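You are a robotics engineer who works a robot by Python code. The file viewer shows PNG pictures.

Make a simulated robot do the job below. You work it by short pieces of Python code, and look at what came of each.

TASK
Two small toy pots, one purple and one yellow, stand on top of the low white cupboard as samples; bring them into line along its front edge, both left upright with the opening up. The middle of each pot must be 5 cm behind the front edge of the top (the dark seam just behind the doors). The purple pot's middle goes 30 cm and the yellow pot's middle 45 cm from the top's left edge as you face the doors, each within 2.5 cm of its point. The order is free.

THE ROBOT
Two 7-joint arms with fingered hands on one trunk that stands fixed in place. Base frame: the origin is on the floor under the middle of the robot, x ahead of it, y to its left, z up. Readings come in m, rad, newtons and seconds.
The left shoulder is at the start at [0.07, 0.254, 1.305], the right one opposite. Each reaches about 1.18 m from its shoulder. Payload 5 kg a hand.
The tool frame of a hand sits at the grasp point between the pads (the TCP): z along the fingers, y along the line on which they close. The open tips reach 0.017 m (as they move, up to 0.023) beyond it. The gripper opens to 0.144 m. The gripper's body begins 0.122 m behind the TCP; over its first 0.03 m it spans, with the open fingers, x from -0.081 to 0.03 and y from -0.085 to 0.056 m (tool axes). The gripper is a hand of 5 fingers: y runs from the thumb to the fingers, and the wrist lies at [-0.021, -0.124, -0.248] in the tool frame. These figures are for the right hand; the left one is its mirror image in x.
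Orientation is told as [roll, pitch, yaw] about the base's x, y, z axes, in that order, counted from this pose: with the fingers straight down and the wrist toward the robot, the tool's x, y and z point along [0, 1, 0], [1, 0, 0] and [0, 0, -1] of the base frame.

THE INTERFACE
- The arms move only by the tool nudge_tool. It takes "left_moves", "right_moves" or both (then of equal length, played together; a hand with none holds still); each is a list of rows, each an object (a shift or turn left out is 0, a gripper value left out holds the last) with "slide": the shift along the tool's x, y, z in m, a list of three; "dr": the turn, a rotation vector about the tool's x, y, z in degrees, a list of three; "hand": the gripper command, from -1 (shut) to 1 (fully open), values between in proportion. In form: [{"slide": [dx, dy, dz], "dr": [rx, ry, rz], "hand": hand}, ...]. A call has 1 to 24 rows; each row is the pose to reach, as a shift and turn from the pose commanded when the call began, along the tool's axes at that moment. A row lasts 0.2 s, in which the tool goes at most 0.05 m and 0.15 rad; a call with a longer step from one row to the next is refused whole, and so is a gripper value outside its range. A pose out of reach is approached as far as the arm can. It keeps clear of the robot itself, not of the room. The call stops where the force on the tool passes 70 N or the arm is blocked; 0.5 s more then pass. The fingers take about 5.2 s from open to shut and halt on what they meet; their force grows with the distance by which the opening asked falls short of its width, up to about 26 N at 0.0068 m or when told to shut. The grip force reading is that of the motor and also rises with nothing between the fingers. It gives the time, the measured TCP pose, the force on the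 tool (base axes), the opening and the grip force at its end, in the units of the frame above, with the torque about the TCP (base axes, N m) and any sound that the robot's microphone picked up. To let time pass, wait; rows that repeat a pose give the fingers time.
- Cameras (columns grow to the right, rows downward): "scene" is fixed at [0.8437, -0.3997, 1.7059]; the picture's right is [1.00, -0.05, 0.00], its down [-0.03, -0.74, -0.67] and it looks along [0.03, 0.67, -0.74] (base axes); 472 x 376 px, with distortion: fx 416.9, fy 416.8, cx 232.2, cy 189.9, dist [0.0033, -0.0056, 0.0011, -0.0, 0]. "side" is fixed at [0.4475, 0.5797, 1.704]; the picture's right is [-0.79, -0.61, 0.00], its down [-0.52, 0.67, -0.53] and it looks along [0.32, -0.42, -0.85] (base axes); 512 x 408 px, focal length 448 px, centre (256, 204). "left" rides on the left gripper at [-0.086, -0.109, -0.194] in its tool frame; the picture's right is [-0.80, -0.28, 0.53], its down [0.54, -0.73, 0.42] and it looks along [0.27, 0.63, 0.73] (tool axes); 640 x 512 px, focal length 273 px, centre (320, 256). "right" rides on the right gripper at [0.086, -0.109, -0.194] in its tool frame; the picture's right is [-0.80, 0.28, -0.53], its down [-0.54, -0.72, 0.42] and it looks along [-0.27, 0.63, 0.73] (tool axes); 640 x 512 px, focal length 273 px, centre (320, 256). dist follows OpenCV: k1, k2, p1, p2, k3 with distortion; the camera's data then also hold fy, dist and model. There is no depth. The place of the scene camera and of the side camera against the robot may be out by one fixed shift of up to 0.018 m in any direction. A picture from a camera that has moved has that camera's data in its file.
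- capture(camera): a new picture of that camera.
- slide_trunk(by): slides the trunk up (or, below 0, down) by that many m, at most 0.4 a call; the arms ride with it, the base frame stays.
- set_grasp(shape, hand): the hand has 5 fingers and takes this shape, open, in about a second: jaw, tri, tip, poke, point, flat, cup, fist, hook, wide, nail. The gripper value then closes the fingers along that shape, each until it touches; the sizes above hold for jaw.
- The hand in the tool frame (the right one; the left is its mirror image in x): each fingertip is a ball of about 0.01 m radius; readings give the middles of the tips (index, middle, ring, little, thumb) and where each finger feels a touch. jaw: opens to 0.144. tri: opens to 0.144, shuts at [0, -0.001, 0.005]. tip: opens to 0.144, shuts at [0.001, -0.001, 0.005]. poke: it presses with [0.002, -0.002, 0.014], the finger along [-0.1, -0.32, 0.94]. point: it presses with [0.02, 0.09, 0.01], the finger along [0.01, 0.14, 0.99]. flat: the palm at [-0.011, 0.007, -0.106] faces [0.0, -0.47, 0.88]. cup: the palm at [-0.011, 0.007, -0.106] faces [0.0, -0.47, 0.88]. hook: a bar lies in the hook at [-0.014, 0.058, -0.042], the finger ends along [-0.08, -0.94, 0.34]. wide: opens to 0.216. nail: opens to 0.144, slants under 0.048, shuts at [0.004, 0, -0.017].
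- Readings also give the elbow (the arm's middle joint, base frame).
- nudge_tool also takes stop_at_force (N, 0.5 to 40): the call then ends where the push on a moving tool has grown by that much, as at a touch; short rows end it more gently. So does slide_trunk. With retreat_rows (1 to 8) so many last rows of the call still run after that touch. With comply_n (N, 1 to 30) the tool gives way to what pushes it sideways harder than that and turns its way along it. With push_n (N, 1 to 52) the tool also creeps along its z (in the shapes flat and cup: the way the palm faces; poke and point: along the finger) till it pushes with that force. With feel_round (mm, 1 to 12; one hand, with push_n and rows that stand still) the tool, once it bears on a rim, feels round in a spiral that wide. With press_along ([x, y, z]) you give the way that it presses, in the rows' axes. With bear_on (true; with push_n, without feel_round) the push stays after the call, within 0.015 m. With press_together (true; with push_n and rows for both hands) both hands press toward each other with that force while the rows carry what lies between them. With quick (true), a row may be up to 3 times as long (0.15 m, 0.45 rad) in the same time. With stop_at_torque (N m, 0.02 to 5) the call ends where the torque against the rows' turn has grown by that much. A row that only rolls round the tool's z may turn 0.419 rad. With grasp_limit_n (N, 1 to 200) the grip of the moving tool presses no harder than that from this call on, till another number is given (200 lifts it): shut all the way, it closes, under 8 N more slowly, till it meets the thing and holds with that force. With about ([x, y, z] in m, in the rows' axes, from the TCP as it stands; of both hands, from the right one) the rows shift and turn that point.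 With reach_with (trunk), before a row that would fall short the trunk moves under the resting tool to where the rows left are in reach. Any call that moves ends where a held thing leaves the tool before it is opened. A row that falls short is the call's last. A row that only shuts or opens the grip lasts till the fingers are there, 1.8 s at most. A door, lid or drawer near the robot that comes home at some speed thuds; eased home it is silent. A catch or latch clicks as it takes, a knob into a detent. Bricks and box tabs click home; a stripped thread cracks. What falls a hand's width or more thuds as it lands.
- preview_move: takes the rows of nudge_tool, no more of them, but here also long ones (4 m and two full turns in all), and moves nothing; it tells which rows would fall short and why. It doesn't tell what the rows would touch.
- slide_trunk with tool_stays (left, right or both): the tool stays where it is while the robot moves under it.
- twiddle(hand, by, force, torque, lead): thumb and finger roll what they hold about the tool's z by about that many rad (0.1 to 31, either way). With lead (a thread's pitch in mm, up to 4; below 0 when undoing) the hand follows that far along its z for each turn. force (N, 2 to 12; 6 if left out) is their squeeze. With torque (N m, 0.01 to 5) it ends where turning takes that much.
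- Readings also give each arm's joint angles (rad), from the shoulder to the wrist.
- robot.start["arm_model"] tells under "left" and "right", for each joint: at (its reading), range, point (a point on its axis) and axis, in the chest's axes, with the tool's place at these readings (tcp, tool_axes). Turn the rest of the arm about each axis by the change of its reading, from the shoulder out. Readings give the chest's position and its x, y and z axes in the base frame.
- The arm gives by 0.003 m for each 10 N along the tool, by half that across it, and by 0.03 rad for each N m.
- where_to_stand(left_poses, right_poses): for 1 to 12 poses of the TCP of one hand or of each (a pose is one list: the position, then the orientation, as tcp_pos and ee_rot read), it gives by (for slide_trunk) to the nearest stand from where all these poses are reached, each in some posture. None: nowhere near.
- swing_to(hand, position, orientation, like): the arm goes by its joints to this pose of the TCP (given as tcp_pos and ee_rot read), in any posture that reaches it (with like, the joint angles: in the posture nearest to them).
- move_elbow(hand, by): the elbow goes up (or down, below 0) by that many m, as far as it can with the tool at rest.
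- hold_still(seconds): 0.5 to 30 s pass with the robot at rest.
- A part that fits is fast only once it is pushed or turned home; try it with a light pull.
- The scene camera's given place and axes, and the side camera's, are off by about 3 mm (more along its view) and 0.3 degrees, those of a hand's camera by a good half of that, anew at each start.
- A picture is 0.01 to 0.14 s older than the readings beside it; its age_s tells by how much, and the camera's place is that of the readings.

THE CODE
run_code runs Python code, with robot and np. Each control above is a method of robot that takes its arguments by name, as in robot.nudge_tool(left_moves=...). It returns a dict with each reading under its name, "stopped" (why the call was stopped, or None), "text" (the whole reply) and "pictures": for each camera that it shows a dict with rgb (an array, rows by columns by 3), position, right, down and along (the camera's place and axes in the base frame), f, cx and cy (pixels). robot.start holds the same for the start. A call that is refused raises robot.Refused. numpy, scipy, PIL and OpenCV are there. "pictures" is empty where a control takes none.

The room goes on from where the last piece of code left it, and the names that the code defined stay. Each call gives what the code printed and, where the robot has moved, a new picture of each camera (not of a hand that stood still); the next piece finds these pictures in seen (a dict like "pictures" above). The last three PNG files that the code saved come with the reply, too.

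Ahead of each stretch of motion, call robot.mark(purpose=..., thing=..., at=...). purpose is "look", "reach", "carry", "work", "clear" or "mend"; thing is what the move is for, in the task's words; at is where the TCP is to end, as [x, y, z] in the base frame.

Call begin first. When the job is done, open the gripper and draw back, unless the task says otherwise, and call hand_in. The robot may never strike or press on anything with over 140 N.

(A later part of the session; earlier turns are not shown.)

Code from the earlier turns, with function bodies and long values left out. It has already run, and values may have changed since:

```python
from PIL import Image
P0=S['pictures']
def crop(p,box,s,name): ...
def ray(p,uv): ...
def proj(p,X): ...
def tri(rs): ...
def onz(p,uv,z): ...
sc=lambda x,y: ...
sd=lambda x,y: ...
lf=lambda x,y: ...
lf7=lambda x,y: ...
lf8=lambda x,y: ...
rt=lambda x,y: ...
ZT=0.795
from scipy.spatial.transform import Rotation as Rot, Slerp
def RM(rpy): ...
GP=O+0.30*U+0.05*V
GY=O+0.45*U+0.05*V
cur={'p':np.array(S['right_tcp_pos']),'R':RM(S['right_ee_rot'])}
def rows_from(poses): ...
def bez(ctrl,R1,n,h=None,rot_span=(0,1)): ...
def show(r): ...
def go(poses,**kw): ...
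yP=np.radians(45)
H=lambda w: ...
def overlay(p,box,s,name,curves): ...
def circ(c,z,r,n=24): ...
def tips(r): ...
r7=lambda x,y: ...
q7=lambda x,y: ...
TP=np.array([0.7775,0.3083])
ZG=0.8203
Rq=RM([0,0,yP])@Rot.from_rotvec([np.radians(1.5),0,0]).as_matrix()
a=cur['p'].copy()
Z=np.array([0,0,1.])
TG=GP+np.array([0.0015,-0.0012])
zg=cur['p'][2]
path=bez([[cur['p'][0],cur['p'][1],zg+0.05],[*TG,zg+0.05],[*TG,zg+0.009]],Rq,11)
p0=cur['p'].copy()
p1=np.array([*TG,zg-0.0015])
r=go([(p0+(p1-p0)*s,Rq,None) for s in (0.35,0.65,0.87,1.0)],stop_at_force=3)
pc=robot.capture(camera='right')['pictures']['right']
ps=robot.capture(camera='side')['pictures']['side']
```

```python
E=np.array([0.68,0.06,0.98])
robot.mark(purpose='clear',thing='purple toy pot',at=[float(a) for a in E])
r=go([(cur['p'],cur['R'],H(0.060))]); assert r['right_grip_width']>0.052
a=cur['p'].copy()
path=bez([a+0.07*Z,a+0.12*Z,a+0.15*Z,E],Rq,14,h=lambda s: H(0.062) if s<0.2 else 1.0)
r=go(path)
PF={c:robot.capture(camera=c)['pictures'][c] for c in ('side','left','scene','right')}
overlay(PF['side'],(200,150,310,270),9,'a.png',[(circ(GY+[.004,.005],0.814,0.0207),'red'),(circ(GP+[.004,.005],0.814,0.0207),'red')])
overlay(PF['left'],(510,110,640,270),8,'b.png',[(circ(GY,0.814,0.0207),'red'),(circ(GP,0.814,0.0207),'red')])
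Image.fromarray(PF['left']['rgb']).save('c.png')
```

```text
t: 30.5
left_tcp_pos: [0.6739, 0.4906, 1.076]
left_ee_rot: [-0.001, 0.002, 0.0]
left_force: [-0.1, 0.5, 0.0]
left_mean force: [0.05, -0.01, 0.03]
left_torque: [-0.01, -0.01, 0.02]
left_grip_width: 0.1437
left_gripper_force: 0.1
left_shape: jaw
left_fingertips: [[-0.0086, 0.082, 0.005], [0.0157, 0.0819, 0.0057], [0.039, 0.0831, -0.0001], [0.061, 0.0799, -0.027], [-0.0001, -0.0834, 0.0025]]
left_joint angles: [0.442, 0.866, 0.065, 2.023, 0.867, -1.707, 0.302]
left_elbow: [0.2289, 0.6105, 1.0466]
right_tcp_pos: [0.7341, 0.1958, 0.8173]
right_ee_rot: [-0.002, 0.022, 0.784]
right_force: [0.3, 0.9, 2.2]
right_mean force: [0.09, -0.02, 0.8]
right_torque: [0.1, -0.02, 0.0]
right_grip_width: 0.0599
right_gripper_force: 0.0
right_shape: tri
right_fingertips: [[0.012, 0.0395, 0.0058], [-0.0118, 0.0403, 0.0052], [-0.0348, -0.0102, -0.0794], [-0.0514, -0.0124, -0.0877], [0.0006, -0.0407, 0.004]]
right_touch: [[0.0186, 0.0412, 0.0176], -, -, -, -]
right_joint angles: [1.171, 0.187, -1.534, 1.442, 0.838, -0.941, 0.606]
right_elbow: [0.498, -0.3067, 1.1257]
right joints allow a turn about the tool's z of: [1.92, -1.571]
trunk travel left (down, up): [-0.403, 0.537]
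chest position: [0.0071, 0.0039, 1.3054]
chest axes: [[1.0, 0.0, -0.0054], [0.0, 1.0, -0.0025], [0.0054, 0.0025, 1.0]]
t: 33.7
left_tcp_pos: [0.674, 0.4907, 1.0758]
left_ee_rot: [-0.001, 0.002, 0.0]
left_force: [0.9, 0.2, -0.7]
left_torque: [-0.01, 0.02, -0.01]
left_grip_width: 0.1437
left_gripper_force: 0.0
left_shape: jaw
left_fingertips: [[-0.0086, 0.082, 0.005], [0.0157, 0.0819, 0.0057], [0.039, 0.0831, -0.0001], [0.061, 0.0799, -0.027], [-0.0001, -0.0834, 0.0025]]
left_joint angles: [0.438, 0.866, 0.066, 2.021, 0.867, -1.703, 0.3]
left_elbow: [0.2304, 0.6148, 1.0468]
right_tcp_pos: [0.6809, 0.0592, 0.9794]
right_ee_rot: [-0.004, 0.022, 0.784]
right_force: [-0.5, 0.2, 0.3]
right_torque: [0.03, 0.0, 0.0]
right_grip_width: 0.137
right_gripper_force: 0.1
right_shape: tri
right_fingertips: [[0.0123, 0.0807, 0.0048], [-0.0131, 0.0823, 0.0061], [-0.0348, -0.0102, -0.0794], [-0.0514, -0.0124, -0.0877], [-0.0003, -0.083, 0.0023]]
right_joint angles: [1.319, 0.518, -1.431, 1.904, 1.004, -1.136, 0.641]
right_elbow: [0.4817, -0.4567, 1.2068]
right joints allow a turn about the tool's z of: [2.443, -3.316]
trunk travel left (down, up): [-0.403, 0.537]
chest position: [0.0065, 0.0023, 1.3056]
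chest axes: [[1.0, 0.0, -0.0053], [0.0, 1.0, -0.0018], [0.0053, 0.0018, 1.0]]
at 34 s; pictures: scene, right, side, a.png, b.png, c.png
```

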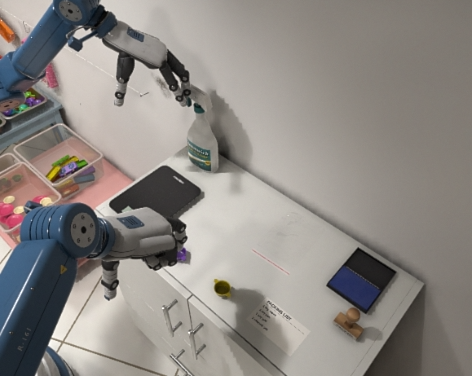

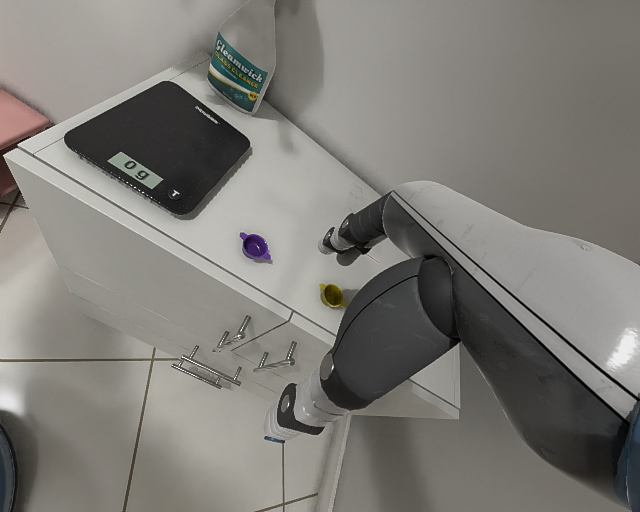

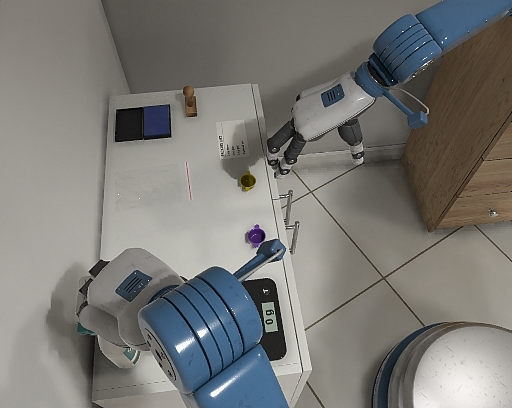

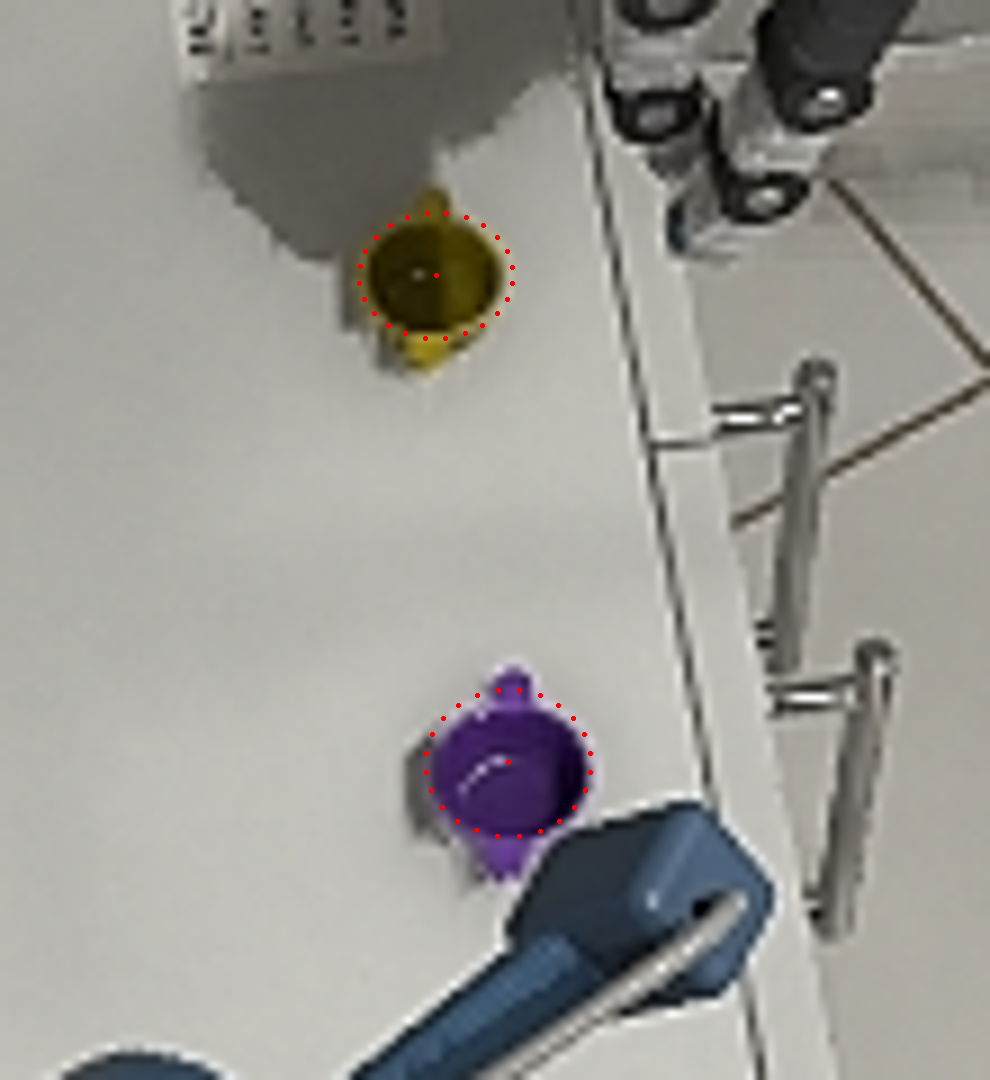

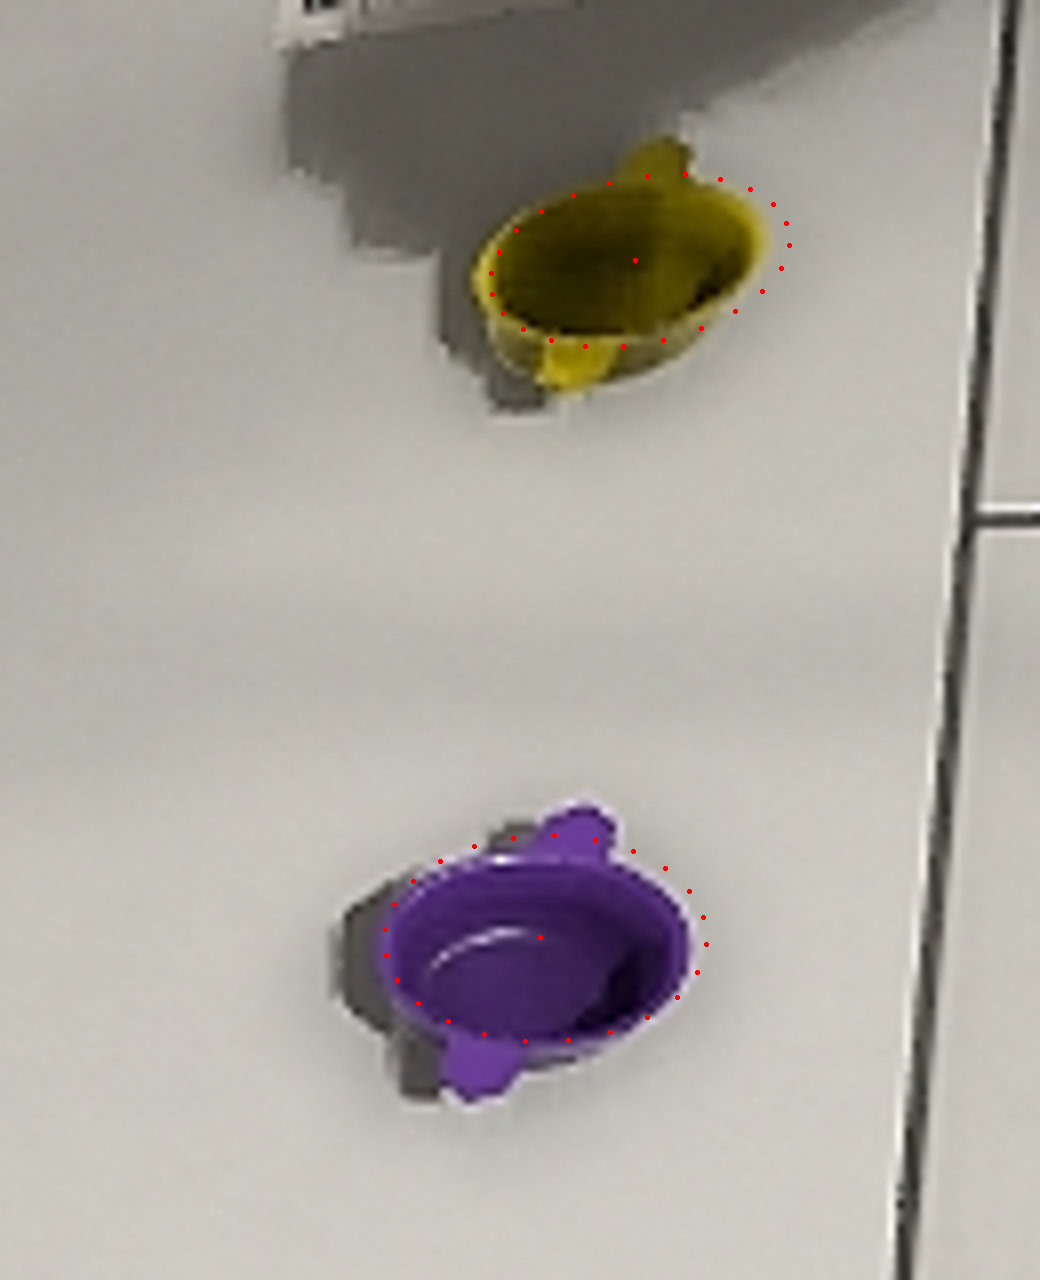

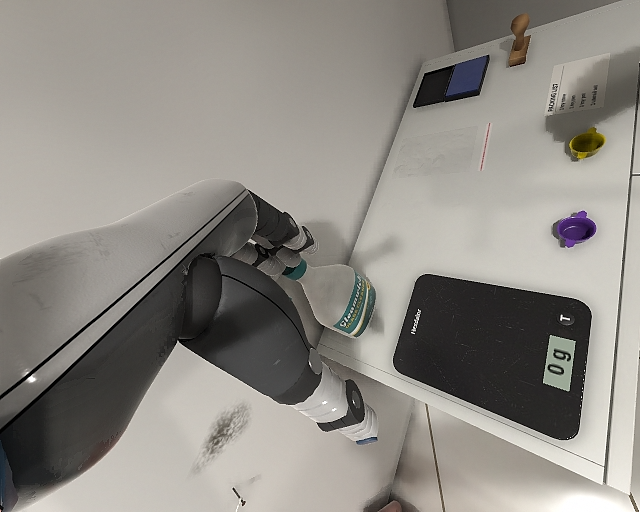

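```python
for cam,pots,c0,c1 in [('left',{'yellow':(510+620/8,110+260/8),'purple':(510+535/8,110+953/8)},lf8(670,836)[1],(510+962/8,110+520/8)),('side',{'yellow':(200+434/9,150+275/9),'purple':(200+510/9,150+771/9)},sd(908,1114)[1],sd(753,251)[1])]:
    p=PF[cam]; o=onz(p,c0,ZT)[:2]; u=onz(p,c1,ZT)[:2]-o; u/=np.linalg.norm(u); v=np.array([-u[1],u[0]])
    for k,uv in pots.items():
        d=onz(p,uv,0.814)[:2]-o; print(cam,k,round(d@u,4),round(d@v,4))
A=np.hstack([P0['side']['rgb'][70:400,70:330],PF['side']['rgb'][70:400,70:330]])
Image.fromarray(A).resize((A.shape[1]*3,A.shape[0]*3),Image.BICUBIC).save('a.png')
```

```text
left yellow 0.45 0.0509
left purple 0.2963 0.0494
side yellow 0.4494 0.0509
side purple 0.2968 0.0506
at 34 s; pictures: a.png
```

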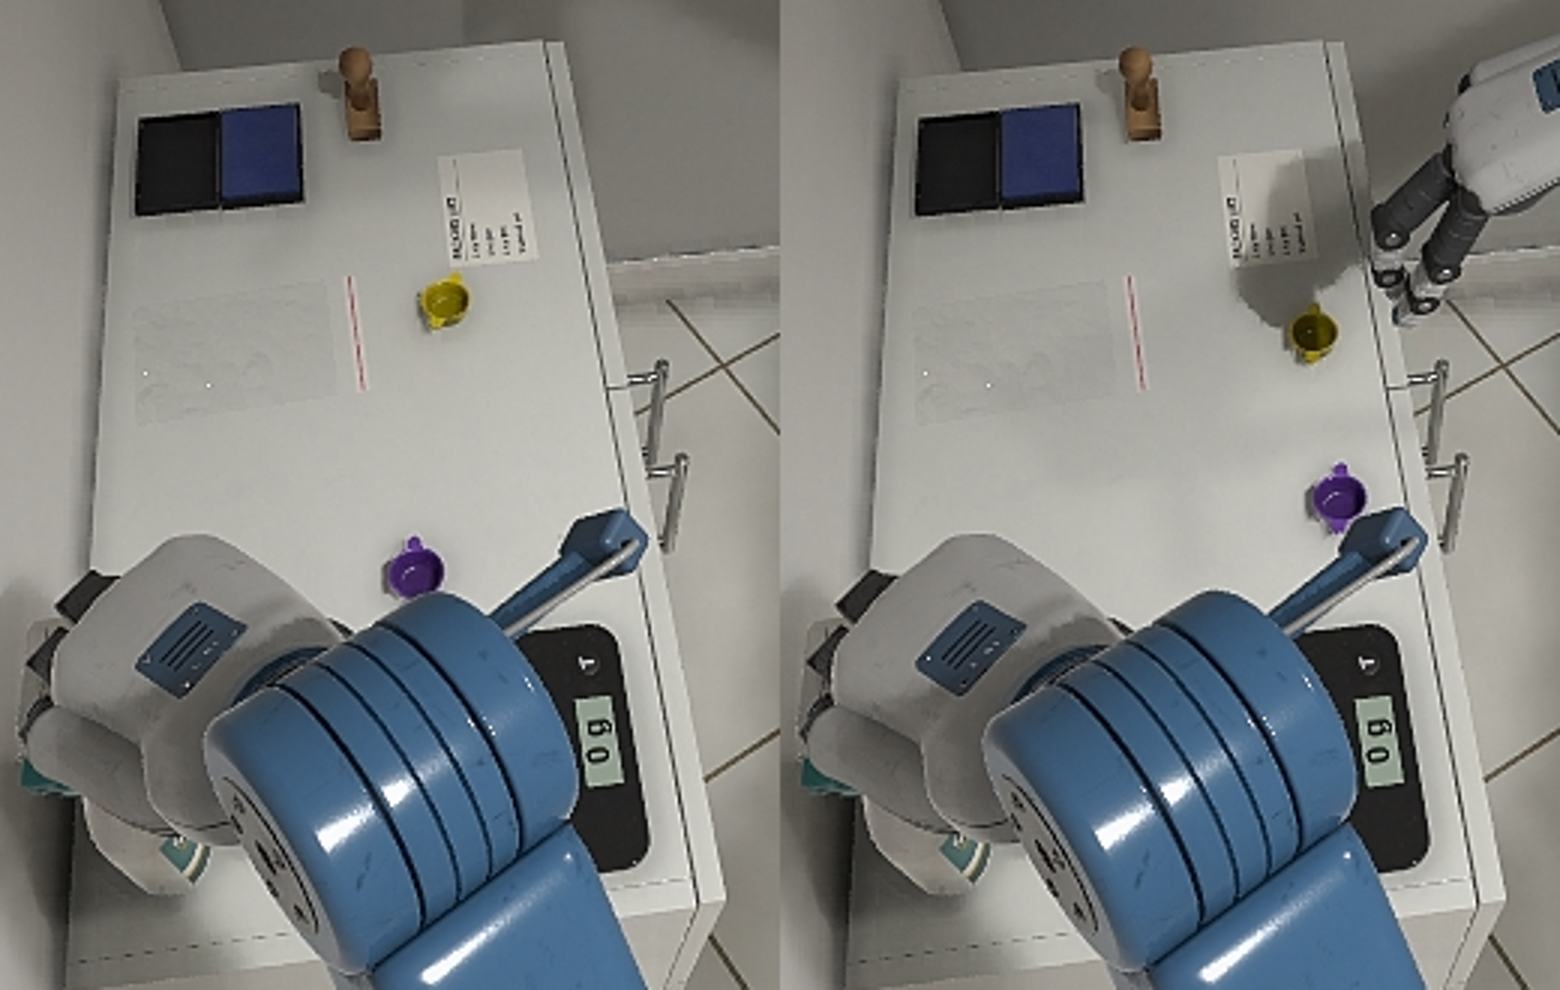

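Request:
hand_in()

```text
Handed in.
```

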